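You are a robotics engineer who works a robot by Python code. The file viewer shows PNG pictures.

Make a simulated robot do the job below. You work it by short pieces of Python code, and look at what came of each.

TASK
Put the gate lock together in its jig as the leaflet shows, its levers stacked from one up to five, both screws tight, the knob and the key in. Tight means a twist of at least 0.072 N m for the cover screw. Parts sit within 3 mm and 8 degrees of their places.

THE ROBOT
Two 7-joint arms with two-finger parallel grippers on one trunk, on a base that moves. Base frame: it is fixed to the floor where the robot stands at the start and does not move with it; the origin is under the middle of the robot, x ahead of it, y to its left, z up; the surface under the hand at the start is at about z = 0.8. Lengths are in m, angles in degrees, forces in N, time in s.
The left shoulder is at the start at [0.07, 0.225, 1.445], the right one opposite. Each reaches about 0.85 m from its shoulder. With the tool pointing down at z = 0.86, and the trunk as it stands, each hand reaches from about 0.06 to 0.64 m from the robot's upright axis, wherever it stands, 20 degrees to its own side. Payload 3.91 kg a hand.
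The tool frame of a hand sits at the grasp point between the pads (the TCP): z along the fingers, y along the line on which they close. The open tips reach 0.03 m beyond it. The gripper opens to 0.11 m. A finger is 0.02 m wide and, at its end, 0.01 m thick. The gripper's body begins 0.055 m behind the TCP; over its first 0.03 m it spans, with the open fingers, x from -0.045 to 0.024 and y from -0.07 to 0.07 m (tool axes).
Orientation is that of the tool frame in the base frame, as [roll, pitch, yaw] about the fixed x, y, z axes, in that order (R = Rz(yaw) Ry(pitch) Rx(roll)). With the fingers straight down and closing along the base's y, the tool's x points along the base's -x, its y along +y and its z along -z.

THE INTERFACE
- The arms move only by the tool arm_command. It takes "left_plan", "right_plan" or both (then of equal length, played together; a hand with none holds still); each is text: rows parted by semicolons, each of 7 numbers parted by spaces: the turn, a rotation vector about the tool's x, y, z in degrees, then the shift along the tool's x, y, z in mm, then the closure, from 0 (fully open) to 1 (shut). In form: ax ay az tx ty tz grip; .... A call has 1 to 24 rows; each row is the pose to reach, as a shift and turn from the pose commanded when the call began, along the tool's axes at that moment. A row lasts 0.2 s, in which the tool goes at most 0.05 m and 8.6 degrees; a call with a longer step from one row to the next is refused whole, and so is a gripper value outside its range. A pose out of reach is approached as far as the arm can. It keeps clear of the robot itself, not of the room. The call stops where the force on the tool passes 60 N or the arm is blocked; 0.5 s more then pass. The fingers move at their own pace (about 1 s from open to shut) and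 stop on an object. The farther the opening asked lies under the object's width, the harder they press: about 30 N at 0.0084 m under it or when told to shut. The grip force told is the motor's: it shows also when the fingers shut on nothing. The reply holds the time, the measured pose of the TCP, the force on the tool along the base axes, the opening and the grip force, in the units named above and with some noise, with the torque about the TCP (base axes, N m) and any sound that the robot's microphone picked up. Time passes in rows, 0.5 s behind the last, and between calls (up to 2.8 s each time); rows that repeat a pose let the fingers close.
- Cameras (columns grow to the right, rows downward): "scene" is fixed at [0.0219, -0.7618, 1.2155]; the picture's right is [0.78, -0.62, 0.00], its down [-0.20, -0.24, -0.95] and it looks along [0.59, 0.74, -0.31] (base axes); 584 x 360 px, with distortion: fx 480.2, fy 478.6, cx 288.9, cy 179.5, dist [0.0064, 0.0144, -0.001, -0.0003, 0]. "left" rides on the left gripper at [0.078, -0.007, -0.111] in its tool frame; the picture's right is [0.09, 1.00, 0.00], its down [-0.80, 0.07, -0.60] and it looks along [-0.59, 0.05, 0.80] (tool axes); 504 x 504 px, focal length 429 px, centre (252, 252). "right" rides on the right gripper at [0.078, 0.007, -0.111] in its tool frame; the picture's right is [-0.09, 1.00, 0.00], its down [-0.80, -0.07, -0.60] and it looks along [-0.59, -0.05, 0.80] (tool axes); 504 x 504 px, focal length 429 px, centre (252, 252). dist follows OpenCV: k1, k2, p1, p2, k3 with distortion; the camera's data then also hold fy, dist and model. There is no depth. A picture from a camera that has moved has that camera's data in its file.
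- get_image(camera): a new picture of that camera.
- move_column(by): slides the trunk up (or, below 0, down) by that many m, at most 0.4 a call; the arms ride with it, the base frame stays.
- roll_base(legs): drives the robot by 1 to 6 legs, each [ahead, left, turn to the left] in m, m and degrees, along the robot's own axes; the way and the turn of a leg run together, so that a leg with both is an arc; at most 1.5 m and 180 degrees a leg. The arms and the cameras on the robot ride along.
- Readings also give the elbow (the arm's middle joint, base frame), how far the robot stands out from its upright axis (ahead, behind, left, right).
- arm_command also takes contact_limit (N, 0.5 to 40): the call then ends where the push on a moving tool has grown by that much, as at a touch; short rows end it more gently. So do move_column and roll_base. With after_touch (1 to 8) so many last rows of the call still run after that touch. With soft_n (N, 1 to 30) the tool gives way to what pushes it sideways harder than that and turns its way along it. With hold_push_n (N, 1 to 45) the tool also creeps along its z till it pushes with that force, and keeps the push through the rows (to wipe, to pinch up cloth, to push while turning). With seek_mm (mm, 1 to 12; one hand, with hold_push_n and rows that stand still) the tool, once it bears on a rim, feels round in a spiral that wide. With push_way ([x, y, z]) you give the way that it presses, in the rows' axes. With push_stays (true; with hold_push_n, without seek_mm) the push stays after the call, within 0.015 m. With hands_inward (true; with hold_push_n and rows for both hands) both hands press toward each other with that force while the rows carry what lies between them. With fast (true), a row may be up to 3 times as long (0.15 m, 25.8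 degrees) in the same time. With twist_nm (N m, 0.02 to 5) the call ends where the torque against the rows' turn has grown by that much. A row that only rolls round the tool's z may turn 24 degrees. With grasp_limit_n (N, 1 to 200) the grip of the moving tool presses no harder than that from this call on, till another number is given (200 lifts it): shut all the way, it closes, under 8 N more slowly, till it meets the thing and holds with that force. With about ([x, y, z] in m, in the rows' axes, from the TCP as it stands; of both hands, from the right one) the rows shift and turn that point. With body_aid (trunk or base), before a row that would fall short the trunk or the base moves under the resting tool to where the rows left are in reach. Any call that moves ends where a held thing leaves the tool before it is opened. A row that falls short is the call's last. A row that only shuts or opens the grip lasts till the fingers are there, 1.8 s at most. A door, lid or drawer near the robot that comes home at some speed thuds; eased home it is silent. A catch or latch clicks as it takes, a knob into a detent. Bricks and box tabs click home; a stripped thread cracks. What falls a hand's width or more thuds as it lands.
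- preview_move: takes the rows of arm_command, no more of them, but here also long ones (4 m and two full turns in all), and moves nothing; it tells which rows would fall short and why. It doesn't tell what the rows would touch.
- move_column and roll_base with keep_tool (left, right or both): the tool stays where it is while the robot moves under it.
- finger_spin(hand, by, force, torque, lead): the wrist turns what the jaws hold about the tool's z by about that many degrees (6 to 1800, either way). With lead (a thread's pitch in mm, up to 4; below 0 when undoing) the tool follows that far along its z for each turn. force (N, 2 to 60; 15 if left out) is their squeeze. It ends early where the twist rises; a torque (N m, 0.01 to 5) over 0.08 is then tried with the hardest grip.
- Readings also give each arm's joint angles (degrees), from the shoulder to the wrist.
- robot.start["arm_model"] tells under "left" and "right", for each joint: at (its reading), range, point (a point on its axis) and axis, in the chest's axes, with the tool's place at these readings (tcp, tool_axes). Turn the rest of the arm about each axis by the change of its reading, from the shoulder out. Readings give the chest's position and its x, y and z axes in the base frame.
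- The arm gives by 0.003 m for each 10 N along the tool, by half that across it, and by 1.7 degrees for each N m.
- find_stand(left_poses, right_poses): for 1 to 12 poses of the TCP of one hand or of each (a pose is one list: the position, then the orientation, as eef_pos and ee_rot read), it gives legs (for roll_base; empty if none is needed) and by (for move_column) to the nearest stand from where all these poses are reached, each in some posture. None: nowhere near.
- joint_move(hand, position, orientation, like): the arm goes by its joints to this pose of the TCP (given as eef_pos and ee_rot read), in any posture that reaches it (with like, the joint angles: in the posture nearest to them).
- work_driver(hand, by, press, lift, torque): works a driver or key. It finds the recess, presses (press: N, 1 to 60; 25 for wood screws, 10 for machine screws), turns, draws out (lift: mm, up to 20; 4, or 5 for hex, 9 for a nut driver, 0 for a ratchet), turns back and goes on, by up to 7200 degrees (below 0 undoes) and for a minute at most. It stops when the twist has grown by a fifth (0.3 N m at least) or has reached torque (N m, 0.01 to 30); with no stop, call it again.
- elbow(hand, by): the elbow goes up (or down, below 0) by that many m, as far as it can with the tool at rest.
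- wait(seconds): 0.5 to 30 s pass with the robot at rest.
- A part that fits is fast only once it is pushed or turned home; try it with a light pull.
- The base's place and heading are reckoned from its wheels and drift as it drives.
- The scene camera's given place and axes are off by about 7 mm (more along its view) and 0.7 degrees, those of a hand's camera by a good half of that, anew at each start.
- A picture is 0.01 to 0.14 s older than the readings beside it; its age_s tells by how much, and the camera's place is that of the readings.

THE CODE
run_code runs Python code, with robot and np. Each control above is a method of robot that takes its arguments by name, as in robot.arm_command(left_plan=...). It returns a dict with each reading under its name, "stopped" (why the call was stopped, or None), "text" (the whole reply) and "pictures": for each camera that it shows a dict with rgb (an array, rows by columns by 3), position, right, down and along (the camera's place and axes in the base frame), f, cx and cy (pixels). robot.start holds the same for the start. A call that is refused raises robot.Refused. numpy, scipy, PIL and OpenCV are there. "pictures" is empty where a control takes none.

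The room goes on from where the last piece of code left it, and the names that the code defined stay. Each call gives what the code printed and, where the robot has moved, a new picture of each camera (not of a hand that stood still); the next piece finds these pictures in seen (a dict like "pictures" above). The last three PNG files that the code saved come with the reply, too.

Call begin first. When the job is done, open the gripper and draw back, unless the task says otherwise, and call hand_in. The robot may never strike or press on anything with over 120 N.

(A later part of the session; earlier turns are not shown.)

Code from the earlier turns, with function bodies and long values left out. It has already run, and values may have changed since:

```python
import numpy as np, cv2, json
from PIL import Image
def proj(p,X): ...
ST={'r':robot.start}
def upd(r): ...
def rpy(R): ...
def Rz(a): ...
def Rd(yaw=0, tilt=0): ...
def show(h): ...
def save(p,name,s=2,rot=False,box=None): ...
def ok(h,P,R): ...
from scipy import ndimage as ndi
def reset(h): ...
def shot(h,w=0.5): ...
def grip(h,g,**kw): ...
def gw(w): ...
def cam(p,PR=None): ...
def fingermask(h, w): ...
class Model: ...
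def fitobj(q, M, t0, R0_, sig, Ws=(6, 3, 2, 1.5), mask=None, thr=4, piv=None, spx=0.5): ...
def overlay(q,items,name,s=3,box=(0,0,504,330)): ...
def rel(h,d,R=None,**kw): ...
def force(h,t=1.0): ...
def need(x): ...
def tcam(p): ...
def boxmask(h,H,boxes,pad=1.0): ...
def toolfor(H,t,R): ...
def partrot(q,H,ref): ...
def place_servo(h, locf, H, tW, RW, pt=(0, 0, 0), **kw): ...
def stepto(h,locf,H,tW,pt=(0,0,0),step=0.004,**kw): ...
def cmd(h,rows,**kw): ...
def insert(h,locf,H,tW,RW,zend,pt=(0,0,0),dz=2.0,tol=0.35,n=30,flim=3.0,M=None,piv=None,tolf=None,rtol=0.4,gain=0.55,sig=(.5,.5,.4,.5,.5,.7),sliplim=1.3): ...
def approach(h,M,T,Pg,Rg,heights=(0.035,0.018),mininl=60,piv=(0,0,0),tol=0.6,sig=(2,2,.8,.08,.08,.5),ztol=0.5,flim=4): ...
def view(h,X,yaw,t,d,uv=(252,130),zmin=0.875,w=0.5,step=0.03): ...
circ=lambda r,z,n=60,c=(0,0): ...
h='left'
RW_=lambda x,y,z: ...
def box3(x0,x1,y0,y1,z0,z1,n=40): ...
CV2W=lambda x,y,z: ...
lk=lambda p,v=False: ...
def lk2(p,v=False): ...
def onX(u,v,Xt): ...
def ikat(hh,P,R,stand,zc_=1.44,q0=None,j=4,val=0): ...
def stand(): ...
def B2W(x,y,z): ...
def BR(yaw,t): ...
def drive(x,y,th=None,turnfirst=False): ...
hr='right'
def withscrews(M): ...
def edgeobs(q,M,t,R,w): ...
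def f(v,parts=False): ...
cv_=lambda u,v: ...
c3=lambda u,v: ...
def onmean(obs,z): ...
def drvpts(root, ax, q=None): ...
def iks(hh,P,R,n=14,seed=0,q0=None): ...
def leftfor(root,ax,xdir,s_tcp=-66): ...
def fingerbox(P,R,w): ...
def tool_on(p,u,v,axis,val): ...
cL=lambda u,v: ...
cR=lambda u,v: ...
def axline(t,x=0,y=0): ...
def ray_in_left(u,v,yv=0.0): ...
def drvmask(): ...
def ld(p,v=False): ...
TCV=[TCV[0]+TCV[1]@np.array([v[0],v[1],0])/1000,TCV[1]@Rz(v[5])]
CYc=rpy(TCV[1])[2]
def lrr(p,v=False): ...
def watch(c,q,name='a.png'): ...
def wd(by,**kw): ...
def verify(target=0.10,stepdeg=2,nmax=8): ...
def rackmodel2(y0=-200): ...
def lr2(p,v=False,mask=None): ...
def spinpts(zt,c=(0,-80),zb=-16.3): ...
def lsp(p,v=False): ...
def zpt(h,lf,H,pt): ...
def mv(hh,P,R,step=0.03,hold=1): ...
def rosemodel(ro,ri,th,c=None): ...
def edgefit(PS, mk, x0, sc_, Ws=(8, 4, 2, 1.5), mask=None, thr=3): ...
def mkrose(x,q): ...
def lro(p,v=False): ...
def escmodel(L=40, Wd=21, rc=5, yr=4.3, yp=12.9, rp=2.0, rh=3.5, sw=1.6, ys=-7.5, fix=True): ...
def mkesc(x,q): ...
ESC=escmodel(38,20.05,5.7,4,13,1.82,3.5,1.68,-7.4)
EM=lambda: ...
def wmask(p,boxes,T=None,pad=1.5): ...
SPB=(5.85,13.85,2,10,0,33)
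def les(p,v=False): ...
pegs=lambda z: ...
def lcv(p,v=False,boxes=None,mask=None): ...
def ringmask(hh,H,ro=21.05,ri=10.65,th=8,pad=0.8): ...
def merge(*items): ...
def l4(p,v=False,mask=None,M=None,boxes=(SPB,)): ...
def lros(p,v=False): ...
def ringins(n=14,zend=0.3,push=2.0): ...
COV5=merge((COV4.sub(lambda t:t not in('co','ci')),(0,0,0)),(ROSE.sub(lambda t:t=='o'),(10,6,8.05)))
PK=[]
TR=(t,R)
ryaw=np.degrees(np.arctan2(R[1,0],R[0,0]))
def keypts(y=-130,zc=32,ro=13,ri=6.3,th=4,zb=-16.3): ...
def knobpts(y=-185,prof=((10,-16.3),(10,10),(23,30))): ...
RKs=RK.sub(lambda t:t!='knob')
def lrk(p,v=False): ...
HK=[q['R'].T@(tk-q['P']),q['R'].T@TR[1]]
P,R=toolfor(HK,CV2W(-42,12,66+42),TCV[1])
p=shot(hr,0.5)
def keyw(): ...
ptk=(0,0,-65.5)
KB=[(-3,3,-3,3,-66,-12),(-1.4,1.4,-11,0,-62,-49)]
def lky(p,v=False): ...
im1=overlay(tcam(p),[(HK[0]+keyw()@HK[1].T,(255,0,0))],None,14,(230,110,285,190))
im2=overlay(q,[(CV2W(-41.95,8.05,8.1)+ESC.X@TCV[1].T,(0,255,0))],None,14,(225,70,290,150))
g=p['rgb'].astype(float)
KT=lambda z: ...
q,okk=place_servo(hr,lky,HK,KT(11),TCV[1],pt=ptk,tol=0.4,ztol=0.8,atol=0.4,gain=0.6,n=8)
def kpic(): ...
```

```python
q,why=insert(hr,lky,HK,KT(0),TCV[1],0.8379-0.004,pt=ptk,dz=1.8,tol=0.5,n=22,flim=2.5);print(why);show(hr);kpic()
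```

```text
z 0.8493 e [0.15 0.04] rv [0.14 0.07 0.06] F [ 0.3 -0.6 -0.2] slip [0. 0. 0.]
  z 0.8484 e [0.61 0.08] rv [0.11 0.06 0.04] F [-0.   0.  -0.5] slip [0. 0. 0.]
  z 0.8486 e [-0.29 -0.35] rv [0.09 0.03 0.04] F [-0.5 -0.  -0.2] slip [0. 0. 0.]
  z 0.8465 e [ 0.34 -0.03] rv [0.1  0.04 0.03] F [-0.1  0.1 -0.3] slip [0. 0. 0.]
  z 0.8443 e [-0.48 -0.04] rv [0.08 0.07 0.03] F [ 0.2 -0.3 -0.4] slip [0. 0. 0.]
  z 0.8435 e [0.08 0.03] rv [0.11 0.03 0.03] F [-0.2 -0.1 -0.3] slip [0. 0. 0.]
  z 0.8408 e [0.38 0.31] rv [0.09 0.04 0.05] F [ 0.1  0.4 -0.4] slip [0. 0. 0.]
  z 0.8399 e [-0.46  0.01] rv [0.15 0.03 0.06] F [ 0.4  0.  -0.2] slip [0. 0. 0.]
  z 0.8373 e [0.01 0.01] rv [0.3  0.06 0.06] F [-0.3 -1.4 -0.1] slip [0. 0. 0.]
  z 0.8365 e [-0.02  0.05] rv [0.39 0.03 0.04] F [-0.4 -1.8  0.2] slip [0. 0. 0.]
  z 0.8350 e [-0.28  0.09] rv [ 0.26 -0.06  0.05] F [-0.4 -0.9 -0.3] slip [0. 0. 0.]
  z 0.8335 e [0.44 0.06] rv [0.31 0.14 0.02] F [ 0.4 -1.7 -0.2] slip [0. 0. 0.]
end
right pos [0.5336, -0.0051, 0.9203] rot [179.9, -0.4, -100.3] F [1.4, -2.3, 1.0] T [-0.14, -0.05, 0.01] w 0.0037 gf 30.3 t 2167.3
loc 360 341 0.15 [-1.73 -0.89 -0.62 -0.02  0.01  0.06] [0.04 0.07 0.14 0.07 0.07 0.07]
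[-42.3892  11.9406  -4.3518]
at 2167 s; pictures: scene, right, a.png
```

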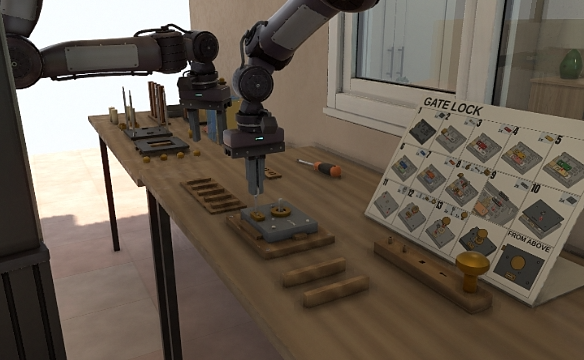

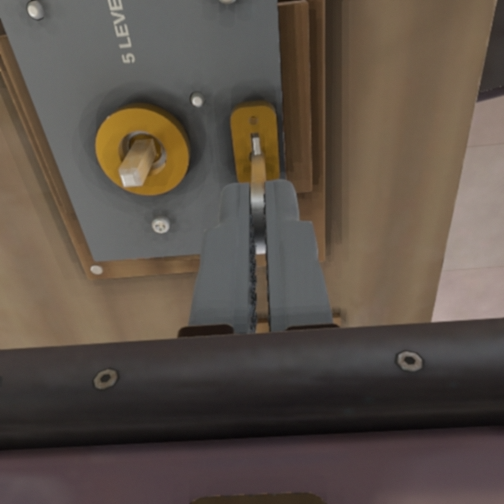

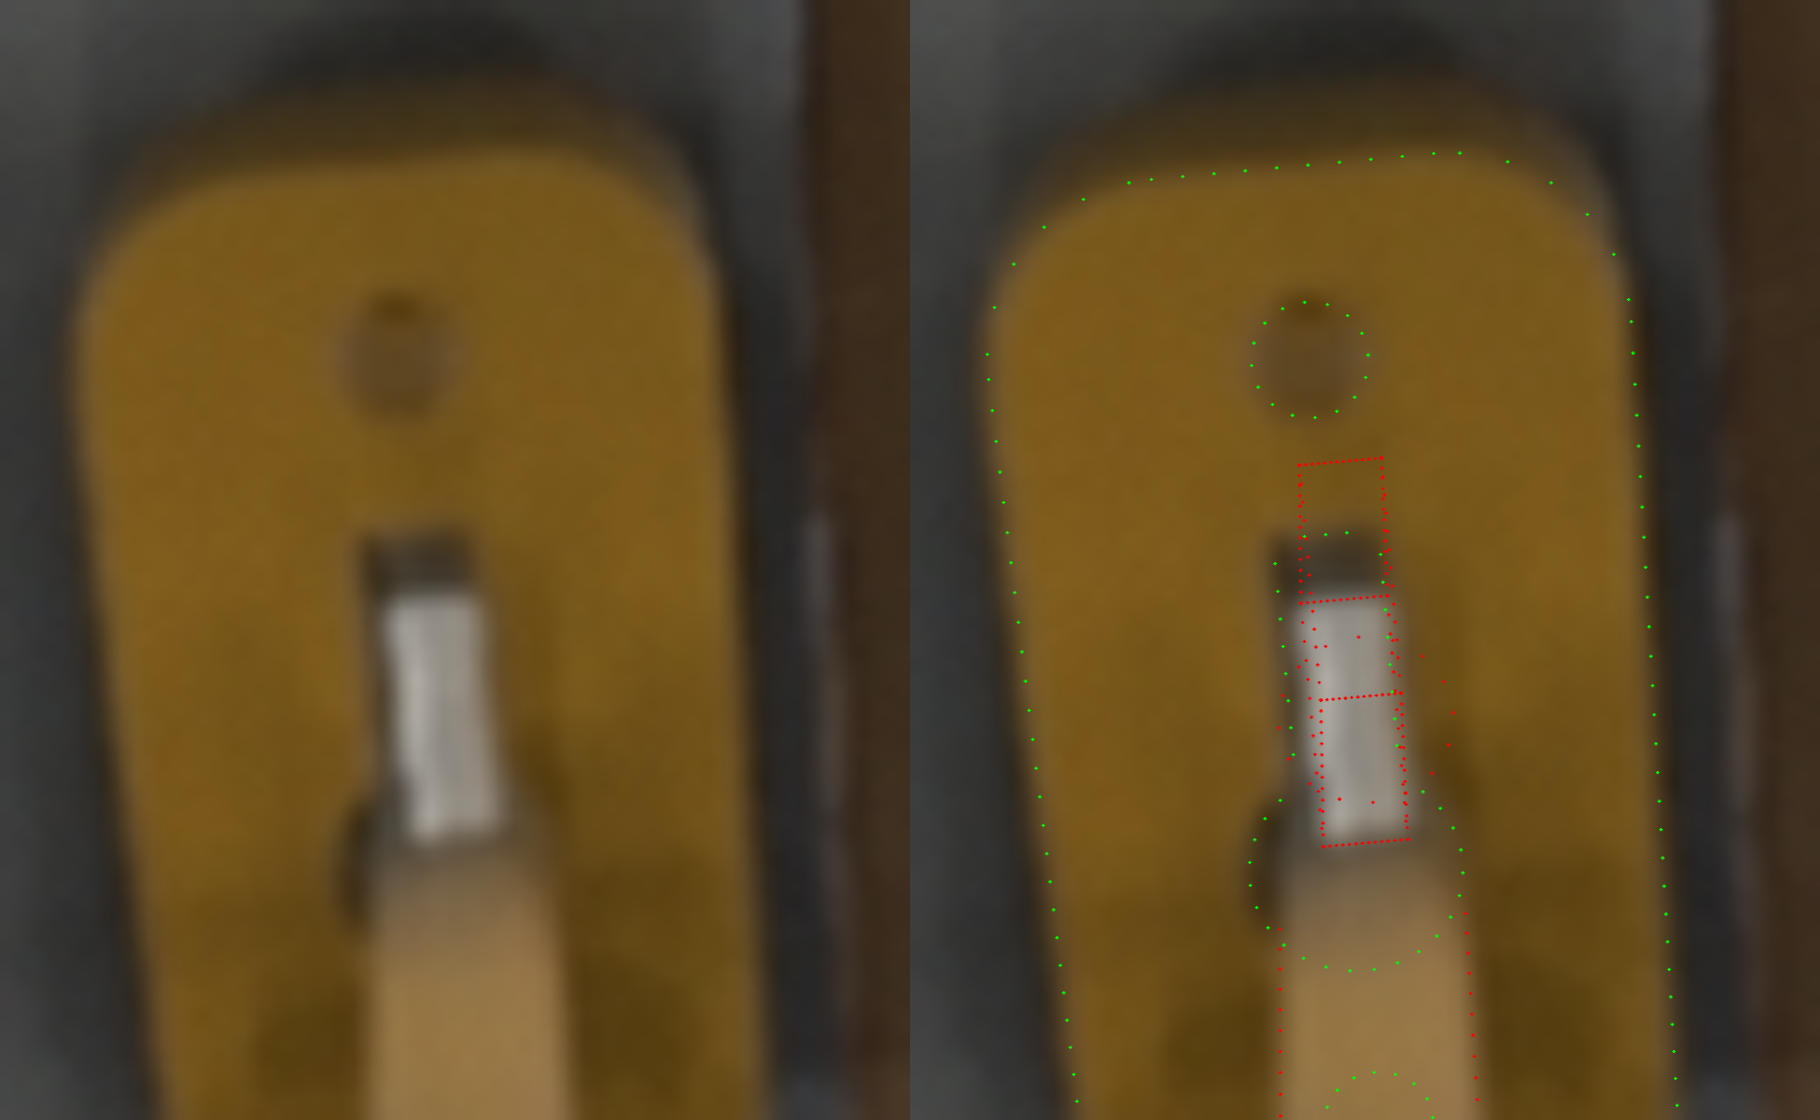

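```python
def fdown(hh,lf,H,pt,zend,n=20,dz=1.8,fz=3.0,k=0.22,F0=(0,0,-0.3),zseat=None):
    for i in range(n):
        F_=np.array(ST['all'].get(hh+'_mean force',ST['all'][hh+'_wrist_force']))-np.array(F0);X=zpt(hh,lf,H,pt)
        print(np.round(X,2),'F',np.round(Rz(-CYc)@F_,1),'T',ST['all'][hh+'_torque'])
        if X[2]<zend: return 'end'
        if F_[2]>fz: return 'force'
        d=np.r_[np.where(np.abs(F_[:2])>0.5,np.clip(F_[:2]*k,-0.6,0.6),0),-dz if np.hypot(*F_[:2])<2.5 else 0]
        r=rel(hh,d,hold=3,step=0.001,contact_limit=5)
        if r['stopped']: force(hh,0.5);print(np.round(zpt(hh,lf,H,pt),2));return 'touch'
    return 'n'
print(fdown(hr,lky,HK,ptk,-24));show(hr);kpic()
```

```text
[-42.39  11.94  -4.35] F [ 0.7 -1.6  0.1] T [-0.14, -0.05, 0.01]
[-42.14  11.92  -6.84] F [ 0.2 -0.4  0.2] T [-0.04, -0.01, 0.02]
[-41.91  11.44  -8.82] F [-0.1 -0.2 -0.1] T [0.0, 0.01, 0.03]
[-41.81  11.69 -11.13] F [0.2 0.1 0.5] T [0.02, 0.0, -0.03]
[-42.36  11.58 -12.63] F [0.2 0.3 0.1] T [0.0, 0.02, 0.0]
[-41.96  11.45 -14.09] F [ 0.3 -0.   0.2] T [-0.01, 0.0, 0.01]
[-41.67  11.89 -16.01] F [ 0.4 -1.6  0.4] T [-0.11, 0.0, 0.01]
[-41.65  11.52 -17.86] F [ 0.2 -0.2 -0.1] T [0.04, 0.01, -0.01]
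[-41.61  11.84 -18.81] F [ 0.  -0.4 -0.1] T [-0.06, -0.02, 0.02]
  >> stopped in row 3 (right hand): the force on the tool changed by as much as was asked; the commanded pose now lies on the row's line, as far along as the tool got
[-41.16  11.44 -18.89]
touch
right pos [0.5353, -0.0056, 0.9059] rot [179.8, -0.2, -100.3] F [-1.4, -0.1, -0.9] T [0.01, 0.03, 0.01] w 0.0037 gf 29.8 t 2178.6
loc 319 312 0.14 [-1.37 -1.07 -0.12 -0.02  0.02 -0.01] [0.04 0.07 0.13 0.07 0.07 0.07]
[-41.1608  11.4294 -18.875 ]
at 2179 s; pictures: scene, right, a.png
```

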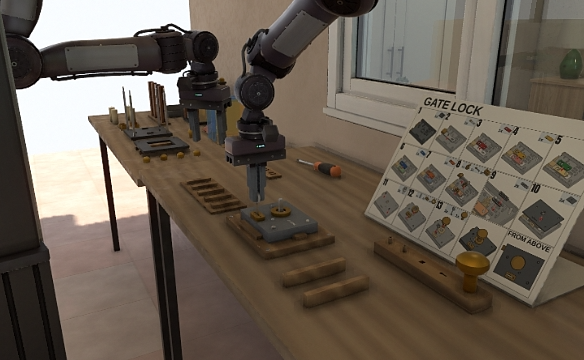

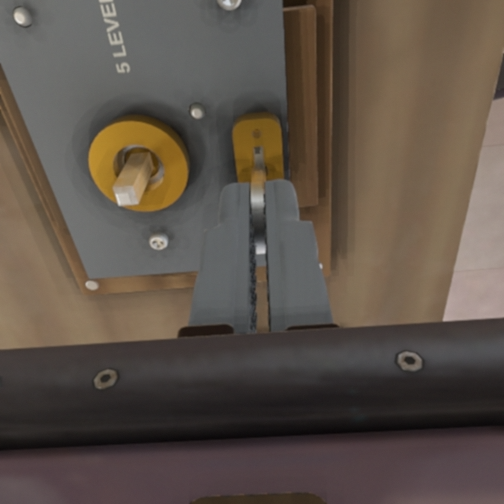

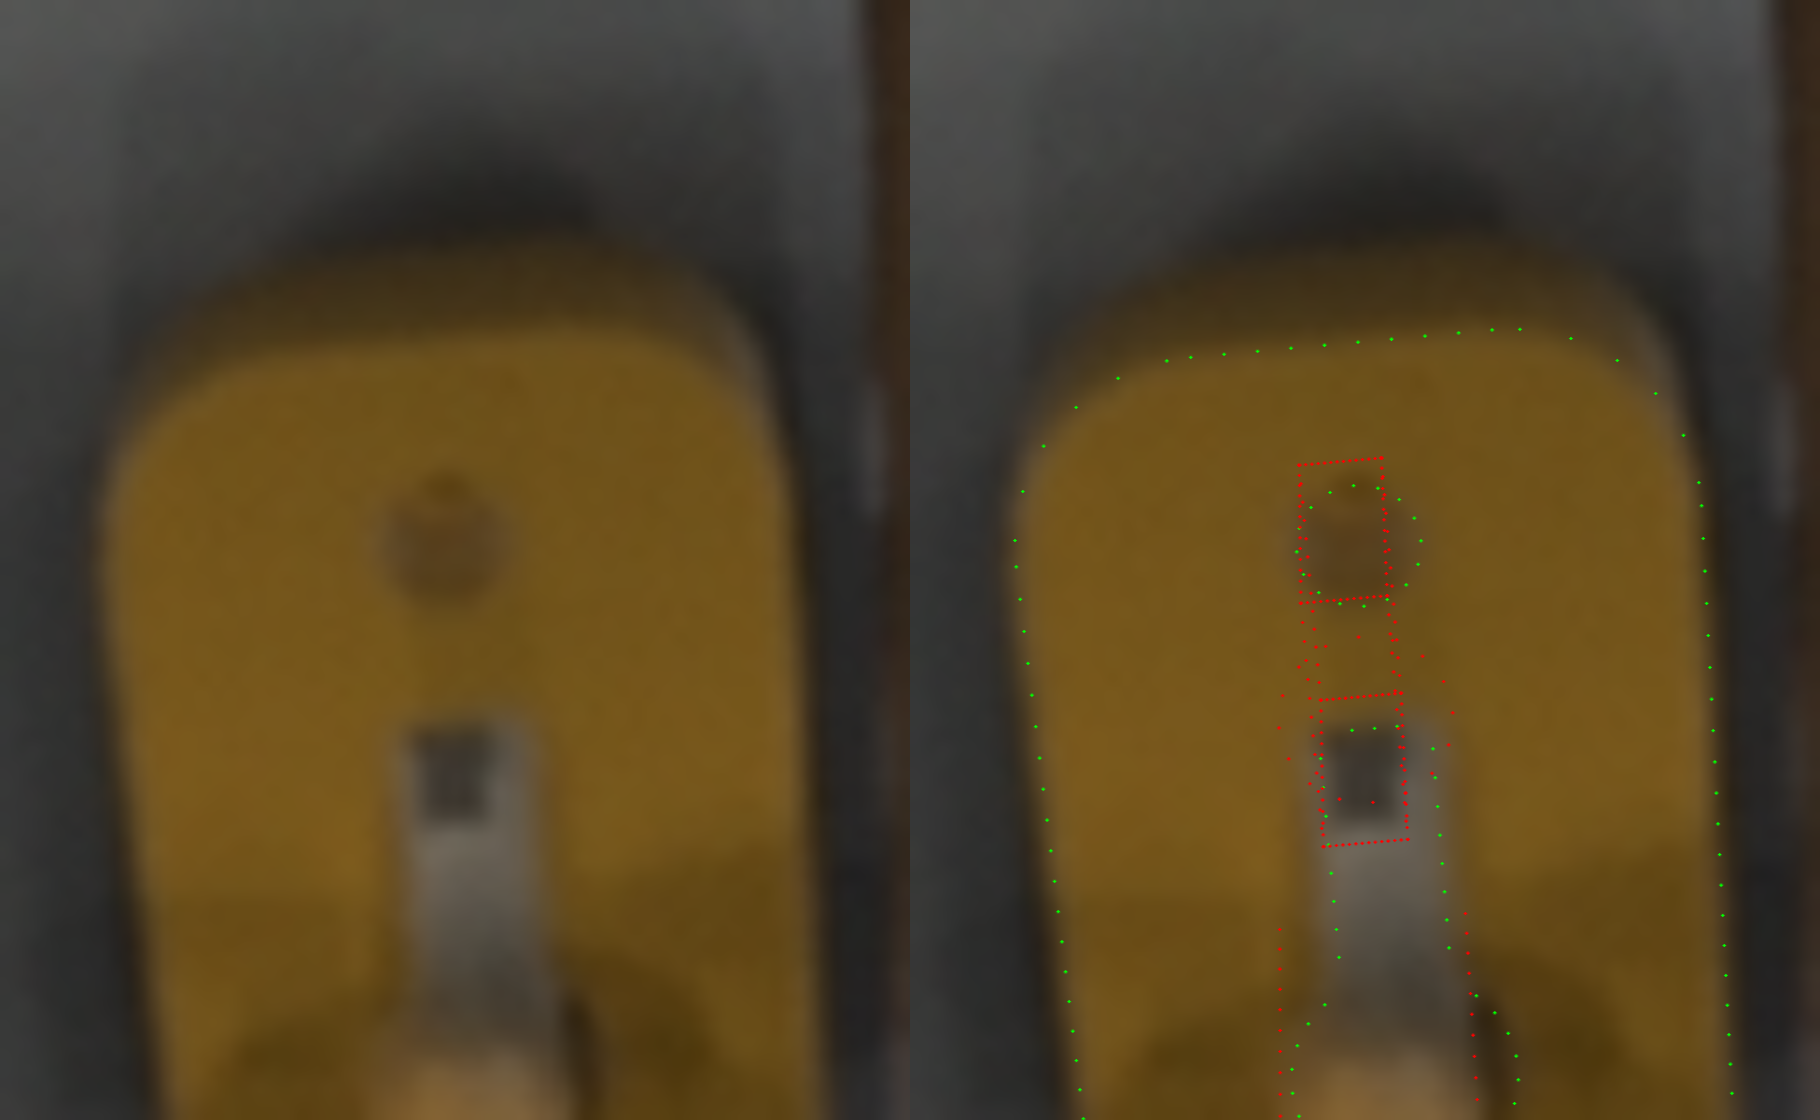

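```python
rel(hr,Rz(CYc)@np.array([-0.5,0.1,0]),hold=2)
r=cmd(hr,[[0,0,0,0,0,0,1.0]]*8,hold_push_n=7);show(hr);print(zpt(hr,lky,HK,ptk))
rel(hr,(0,0,1.2),hold=1);print(force(hr,0.5),zpt(hr,lky,HK,ptk))
grip(hr,gw(0.016),grasp_limit_n=200);upd(robot.wait(seconds=0.5));reset(hr);show(hr)
r=rel(hr,(0,0,45),step=0.008,hold=1);grip(hr,gw(0.07))
KEYB=(-44,-40,-1,25,8,60)
p=shot(hr,0.5);q=l4(p,True,M=COV5,boxes=(SPB,KEYB))
def keyin(zc=46.6,c=(-41.95,12)): return keypts(c[1],zc,zb=8.1)+np.array([c[0],0,0])/1000
overlay(q,[(TCV[0]+keyin()@TCV[1].T,(255,0,0))],'a.png',6,(130,60,330,240));
```

```text
right pos [0.5349, -0.0053, 0.9059] rot [-180.0, -0.3, -100.3] F [0.6, -0.8, 7.1] T [-0.09, -0.04, -0.02] w 0.0037 gf 29.9 t 2181.0
[-41.237   11.5948 -19.1255]
[ 0.7 -0.6  4.6] [-41.2908  11.667  -19.0975]
right pos [0.5344, -0.0049, 0.907] rot [179.8, -0.2, -100.3] F [0.5, -0.1, 0.8] T [0.05, 0.0, 0.02] w 0.0156 gf 0.1 t 2183.8
loc 411 407 0.15 [-1.13 -1.14 -0.28 -0.01  0.    0.01] [0.04 0.07 0.15 0.07 0.07 0.07]
at 2187 s; pictures: scene, right, a.png
```

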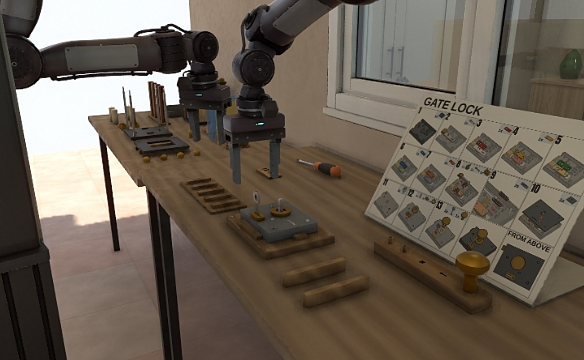

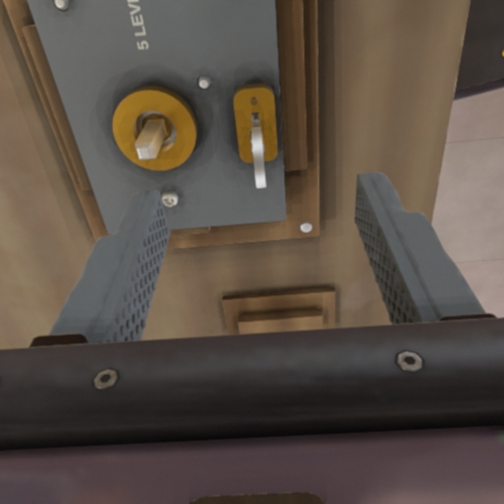

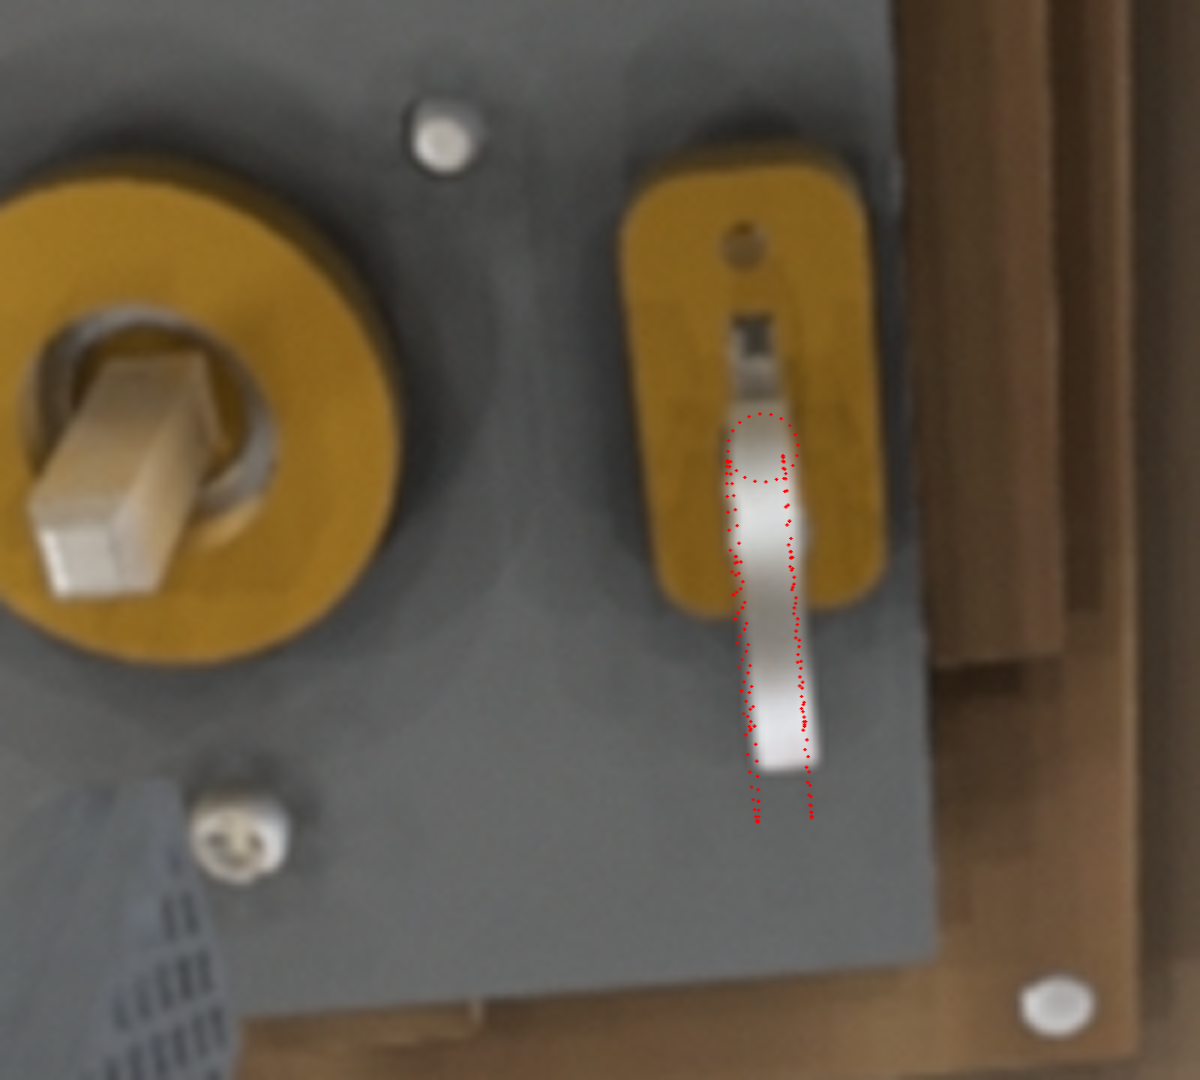

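```python
rel(hr,(0,0,30),step=0.02,hold=0);mv(hr,np.array([0.60,-0.30,0.99]),Rd(40,0),step=0.03)
grip(h,0.0)
PKK=[]
for yaw,t,d in ((CYc,22,0.26),(CYc-25,12,0.25)):
    p=view(h,CV2W(-25,10,30),yaw,t,d,uv=(252,150),zmin=0.925);print(ST['all']['left_eef_pos'],ST['all']['left_joint angles'])
    if p is not None:PKK.append(p)
ims=[];QK=[]
for p in PKK:
    q=l4(p,True,M=COV5,boxes=(SPB,KEYB));QK.append(q);u,v=proj(q,CV2W(-42,12,30)).astype(int)
    ims.append(overlay(q,[(TCV[0]+keyin()@TCV[1].T,(255,0,0))],None,7,(u-65,v-65,u+65,v+75)))
Image.fromarray(np.hstack(ims)).save('a.png')
```

```text
right [0.6017, -0.298, 0.987] [67.3, 60.2, -98.4, 99.3, -63.5, -15.3, 86.0] [0.5, 1.3, -0.7]
[0.4802, 0.0025, 0.9771] [12.2, 31.1, -80.6, 115.8, 20.4, -79.0, 52.0]
[0.5129, 0.0169, 0.981] [-13.0, 13.0, -37.3, 113.7, -12.0, -83.3, 16.4]
loc 334 334 0.08 [ 0.32 -1.43 -0.1  -0.   -0.   -0.06] [0.16 0.05 0.16 0.07 0.06 0.08]
loc 356 349 0.16 [-0.43 -0.2  -0.65  0.03  0.07 -0.1 ] [0.13 0.06 0.17 0.07 0.06 0.07]
at 2196 s; pictures: scene, right, left, a.png
```

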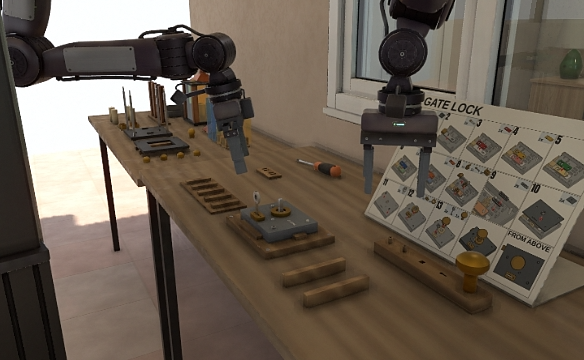

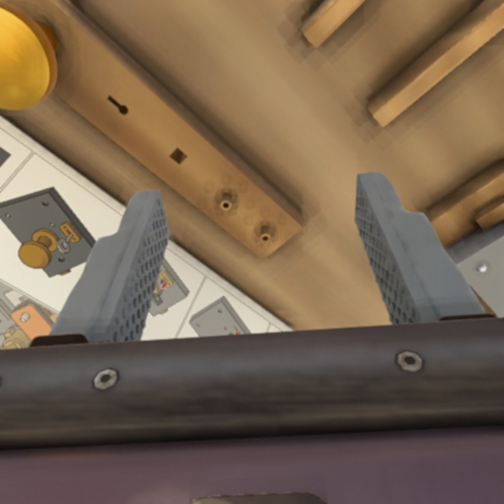

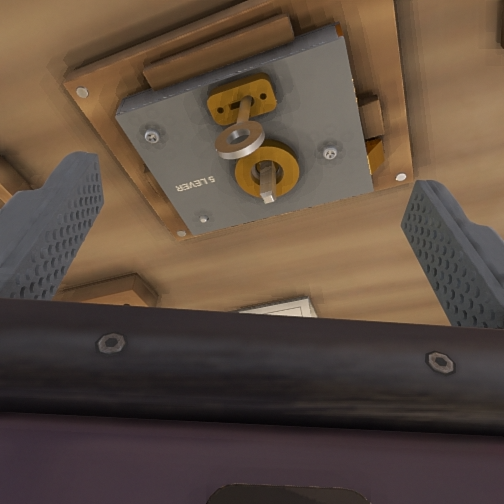

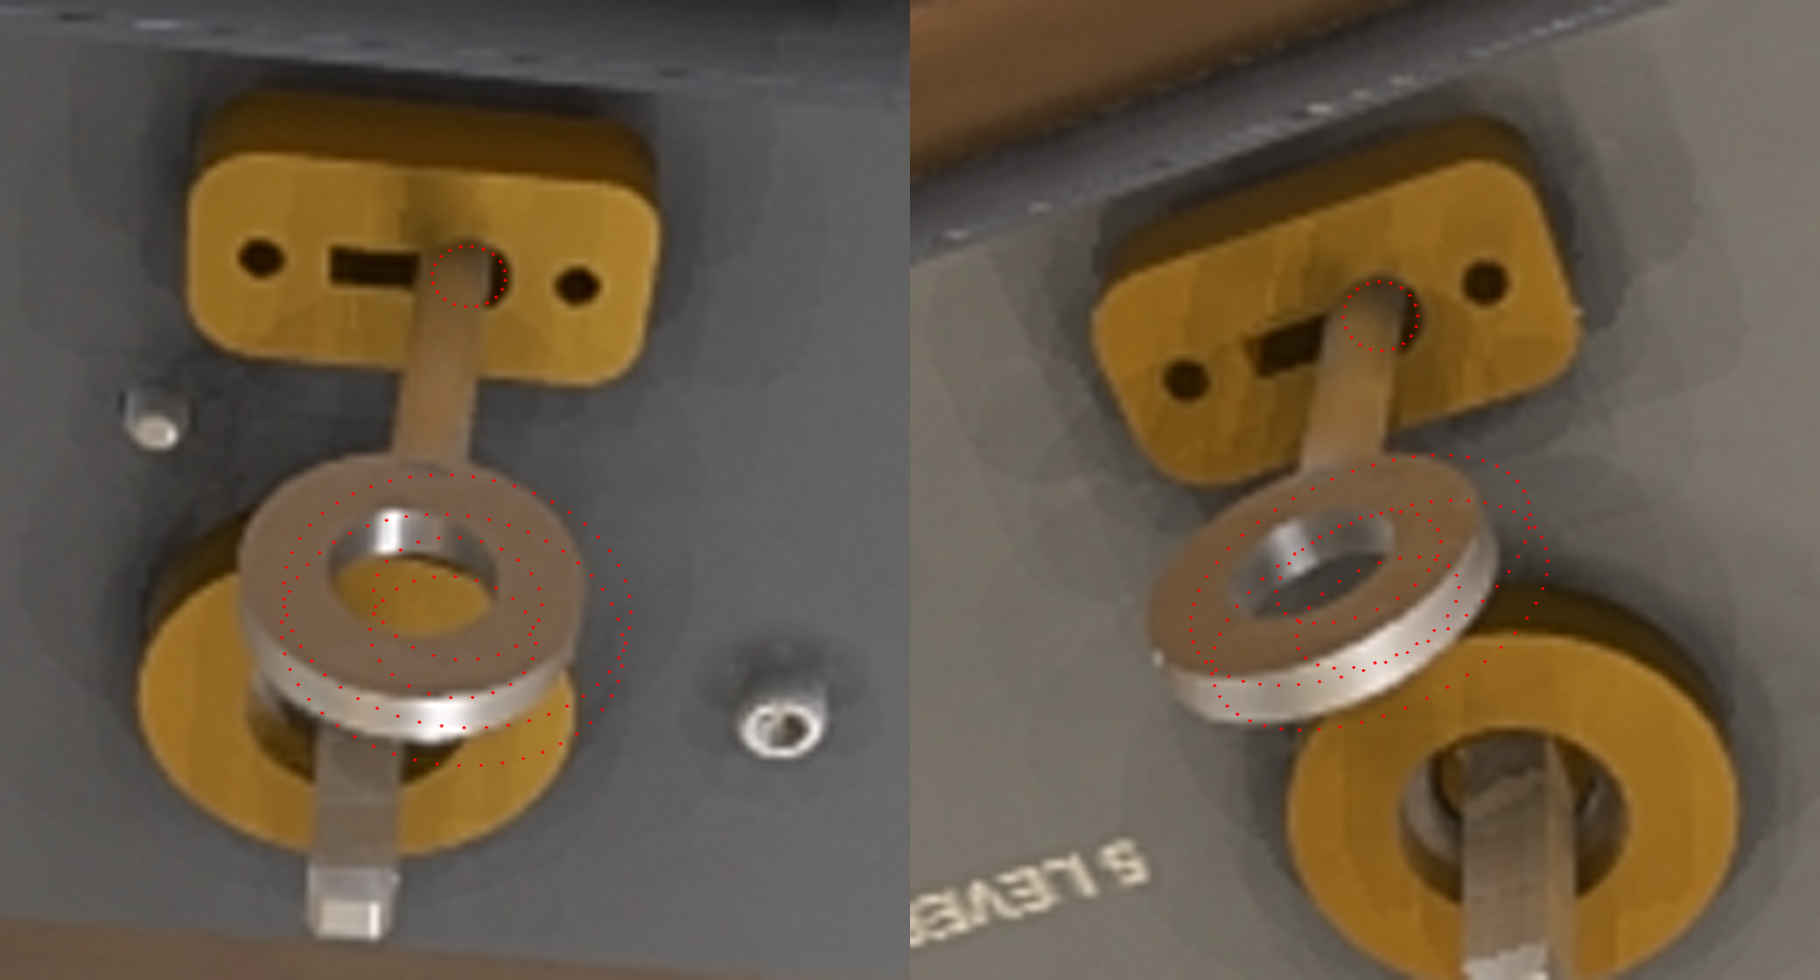

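```python
mv(h,np.array([0.56,0.20,0.99]),Rd(0,8),step=0.03)
QN=[]
for p in PK:
    q=cam(p);mk=fingermask(hr,0.11)
    t,R,s_=fitobj(q,RKs,*TR,(1.5,1.5,.6,.08,.08,.2),Ws=(4,2,1.5),mask=mk,thr=2.5);print(s_['n'],s_['inl'],s_['rms'],np.round(s_['v'],2),np.round(s_['sd'],2))
    A=TR[1]@R.T;b=TR[0]-A@t;QN.append(cam(p,(A@q['P']+b,A@q['R'])))
def sil(q,c,prof,T):
    P_=np.concatenate([circ(r_,z,90,c) for r_,z in prof]);uv=proj(q,T[0]+P_@T[1].T);return cv2.convexHull(uv.astype(np.float32))[:,0]
def outline(q,seed,box=110):
    g=q['rgb'].astype(np.float32);s=(g[...,0]-g[...,2])/(g[...,0]+5)
    m=ndi.gaussian_filter(s,0.6)>0.66;m=ndi.binary_fill_holes(ndi.binary_closing(m,iterations=2));l,_=ndi.label(m);u,v=seed.astype(int);return l==l[v,u]
ims=[]
for q in QN:
    u,v=proj(q,RW_(0,-188,20)).astype(int);u=max(u,70);v=max(v,70)
    ims.append(overlay(q,[(TR[0]+knobpts(-188,((10,-16.3),(25,28),(24,34)))@TR[1].T,(0,128,255))],None,7,(u-70,v-70,u+70,v+65)))
Image.fromarray(np.vstack([np.hstack(ims[:2]),np.hstack(ims[2:])])).save('a.png')
```

```text
left [0.5598, 0.2016, 0.9911] [-21.1, 1.2, -2.3, 117.9, -7.5, -88.5, 10.2] [-0.5, -0.8, 0.5]
246 158 0.53 [-0.45 -0.62  0.6  -0.02 -0.02  0.05] [0.21 0.14 0.45 0.08 0.08 0.08]
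135 88 0.66 [ 0.93 -0.38  0.04 -0.02  0.01  0.12] [0.56 0.21 0.5  0.08 0.08 0.15]
218 154 0.51 [-0.89 -0.6   0.3  -0.   -0.01 -0.05] [0.25 0.37 0.43 0.08 0.08 0.1 ]
238 210 0.27 [ 0.2   0.51  0.7  -0.01 -0.    0.09] [0.11 0.35 0.42 0.08 0.08 0.07]
at 2198 s; pictures: scene, left, a.png
```

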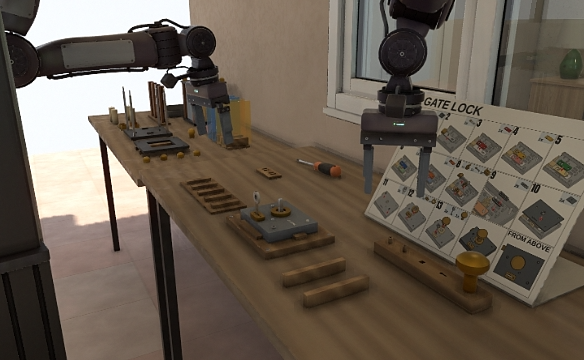

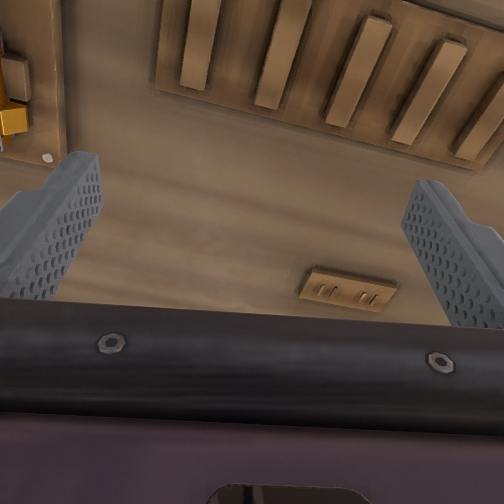

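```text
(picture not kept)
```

```python
def rimmodel(r,facing,span=65,n=50): 
    return Model().circ((0,0,0),r,1,np.array([.2,.8,0.]),'rim',n=n,a0=facing-span,a1=facing+span).done()
def mkrim(x,q):
    c=RW_(x[0],x[1],x[2]);d=TR[1].T@(np.array(q['position'])-RW_(0,-188,35));m=rimmodel(x[3],np.degrees(np.arctan2(d[1],d[0])));return c+m.X@TR[1].T,m.N@TR[1].T,m.W
xk=edgefit(QN,mkrim,np.array([0,-188,35.5,23.8]),np.array([1,1,2,1.]),Ws=(4,2,1.5))
KNC=RW_(0,xk[1],xk[2]);KYO=15
Rg=Rd(ryaw+KYO,0);Pg=RW_(0,xk[1],21.5+30.3);need(ok(hr,Pg,Rg))
grip(hr,gw(0.064));mv(hr,Pg+[0,0,0.07],Rg,step=0.03);mv(hr,Pg+[0,0,0.035],Rg,step=0.012,hold=2)
p=shot(hr,0.5);q=cam(p)
KPROF=((10,-16.3),(24,24),(xk[3],xk[2]))
overlay(q,[(TR[0]+RKs.X@TR[1].T,(0,255,0)),(TR[0]+knobpts(xk[1],KPROF)@TR[1].T,(0,128,255))],'a.png',4,(100,20,500,330));
```

```text
[   0.0524 -187.8844   35.9752   23.9577] n 195 rms 0.4339424539770473
right [0.6456, -0.4206, 0.9549] [63.9, 60.9, -96.0, 75.7, -58.7, -5.2, 98.9] [0.1, 0.6, 0.1]
right [0.6447, -0.4235, 0.9226] [60.3, 57.5, -96.6, 70.1, -54.6, -4.4, 97.0] [0.3, -0.4, 0.2]
at 2203 s; pictures: scene, right, a.png
```

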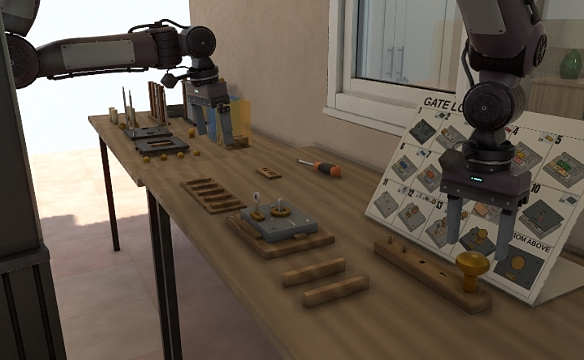

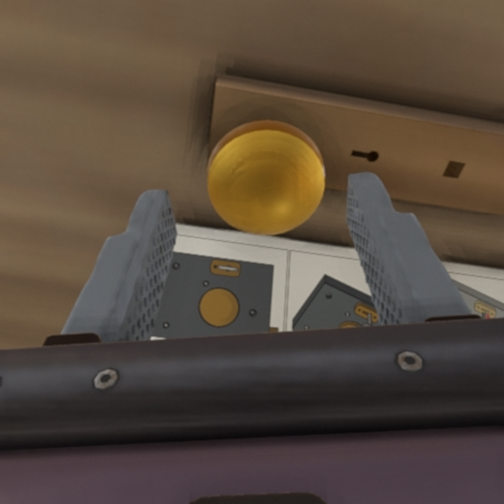

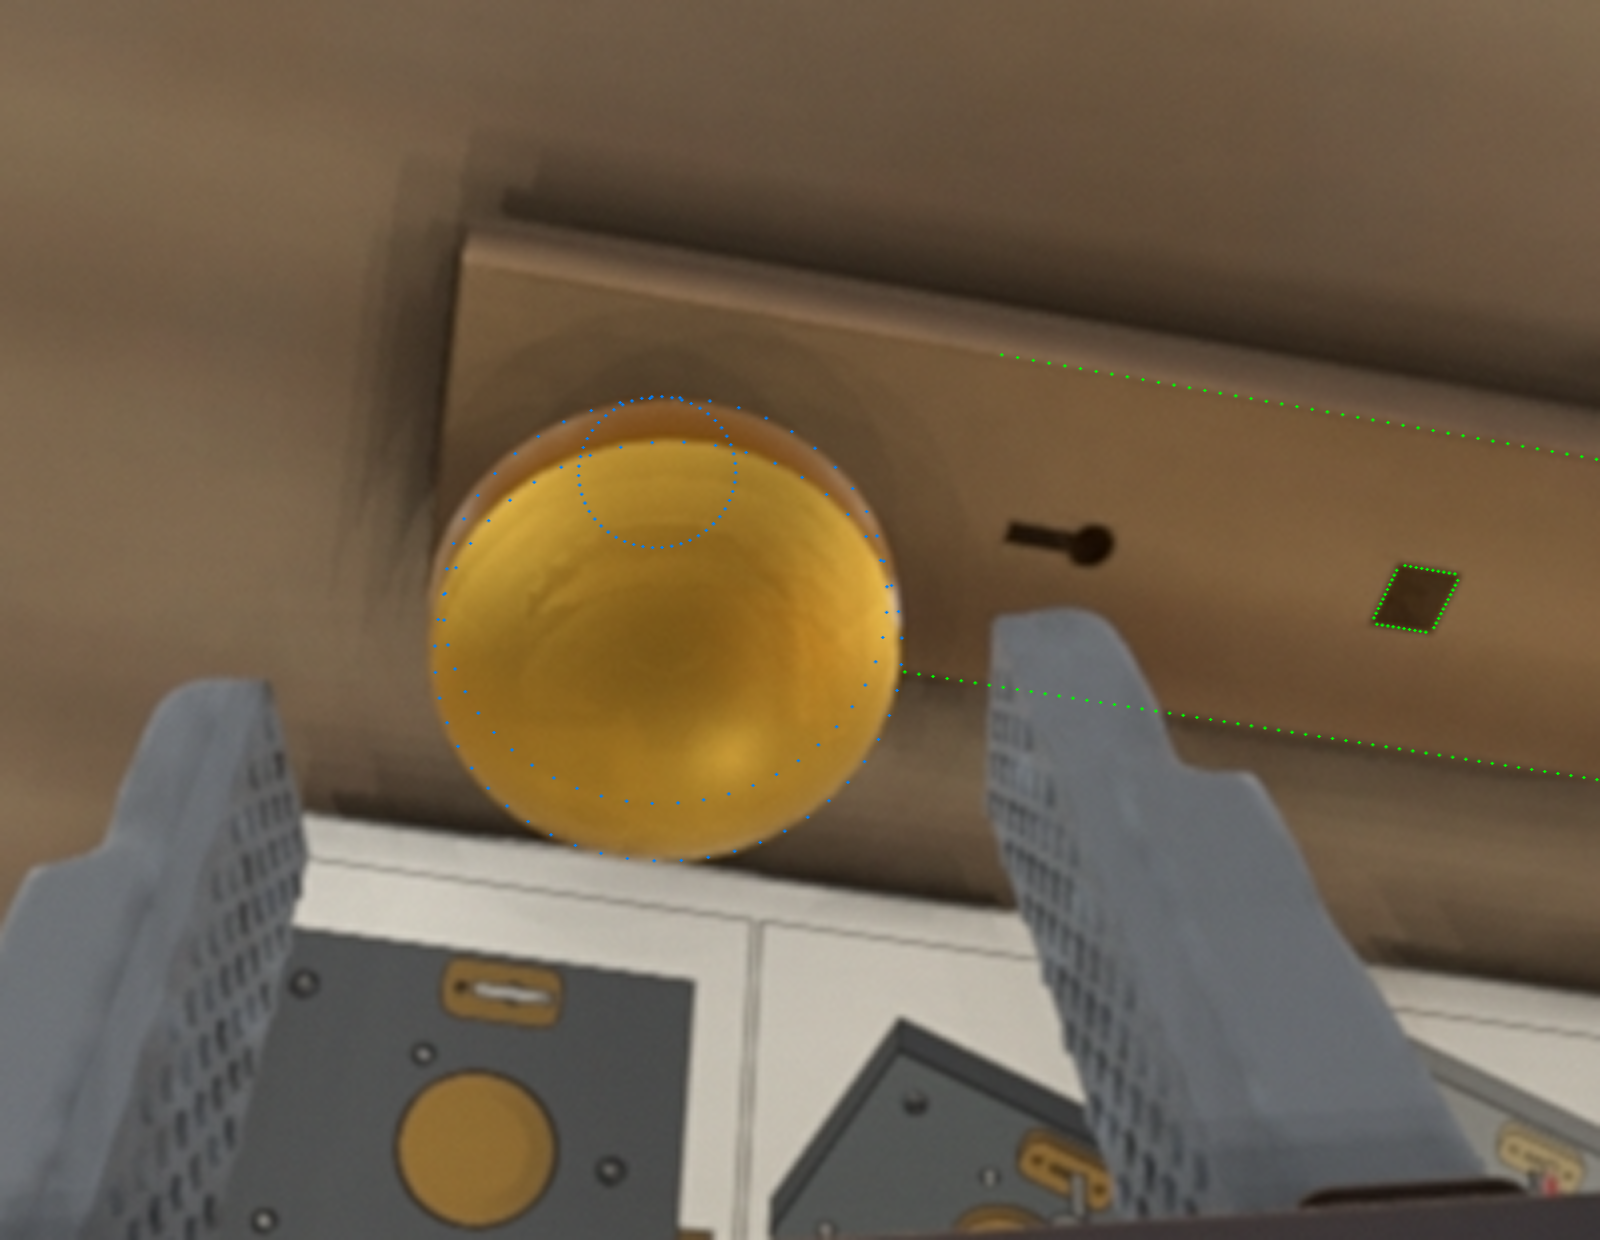

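```python
fc=180+KYO
KN=Model().circ((0,0,0),23.96,1,np.array([.2,.8,0.]),'rim',n=50,a0=fc-60,a1=fc+60).circ((0,0,0),24.1,1,np.array([.8,.2,-1.]),'far',n=50,a0=fc+180-65,a1=fc+180+65).done()
TKN=(RW_(0,-187.9,36.0),TR[1])
q,HN=approach(hr,KN,TKN,Pg,Rg,heights=(0.018,),mininl=50,tol=0.5,sig=(2,2,.6,.08,.08,.01));show(hr);print(HN[0]*1000)
overlay(q,[(TR[0]+RKs.X@TR[1].T,(0,255,0)),(TKN[0]+KN.X@TKN[1].T,(255,0,0)),(TR[0]+knobpts(xk[1],KPROF[:2])@TR[1].T,(0,128,255))],'a.png',4,(100,60,500,330));
```

```text
approach [ -0.18  -0.52 -16.06]
  servo [-0.82 -1.03 -1.41] [-0.43 -0.3   0.14] 83 0.33
  servo [-0.12 -0.83 -1.59] [ 0.38  0.04 -0.21] 92 0.31
  servo [ 0.23 -0.34  0.16] [-0.09  0.39 -0.27] 96 0.32
right pos [0.6459, -0.4204, 0.8887] rot [179.9, 0.4, -174.7] F [0.3, 0.4, 0.8] T [0.02, -0.03, 0.02] w 0.064 gf 0.1 t 2206.7
[-0.0829 -0.3956 15.6361]
at 2207 s; pictures: scene, right, a.png
```

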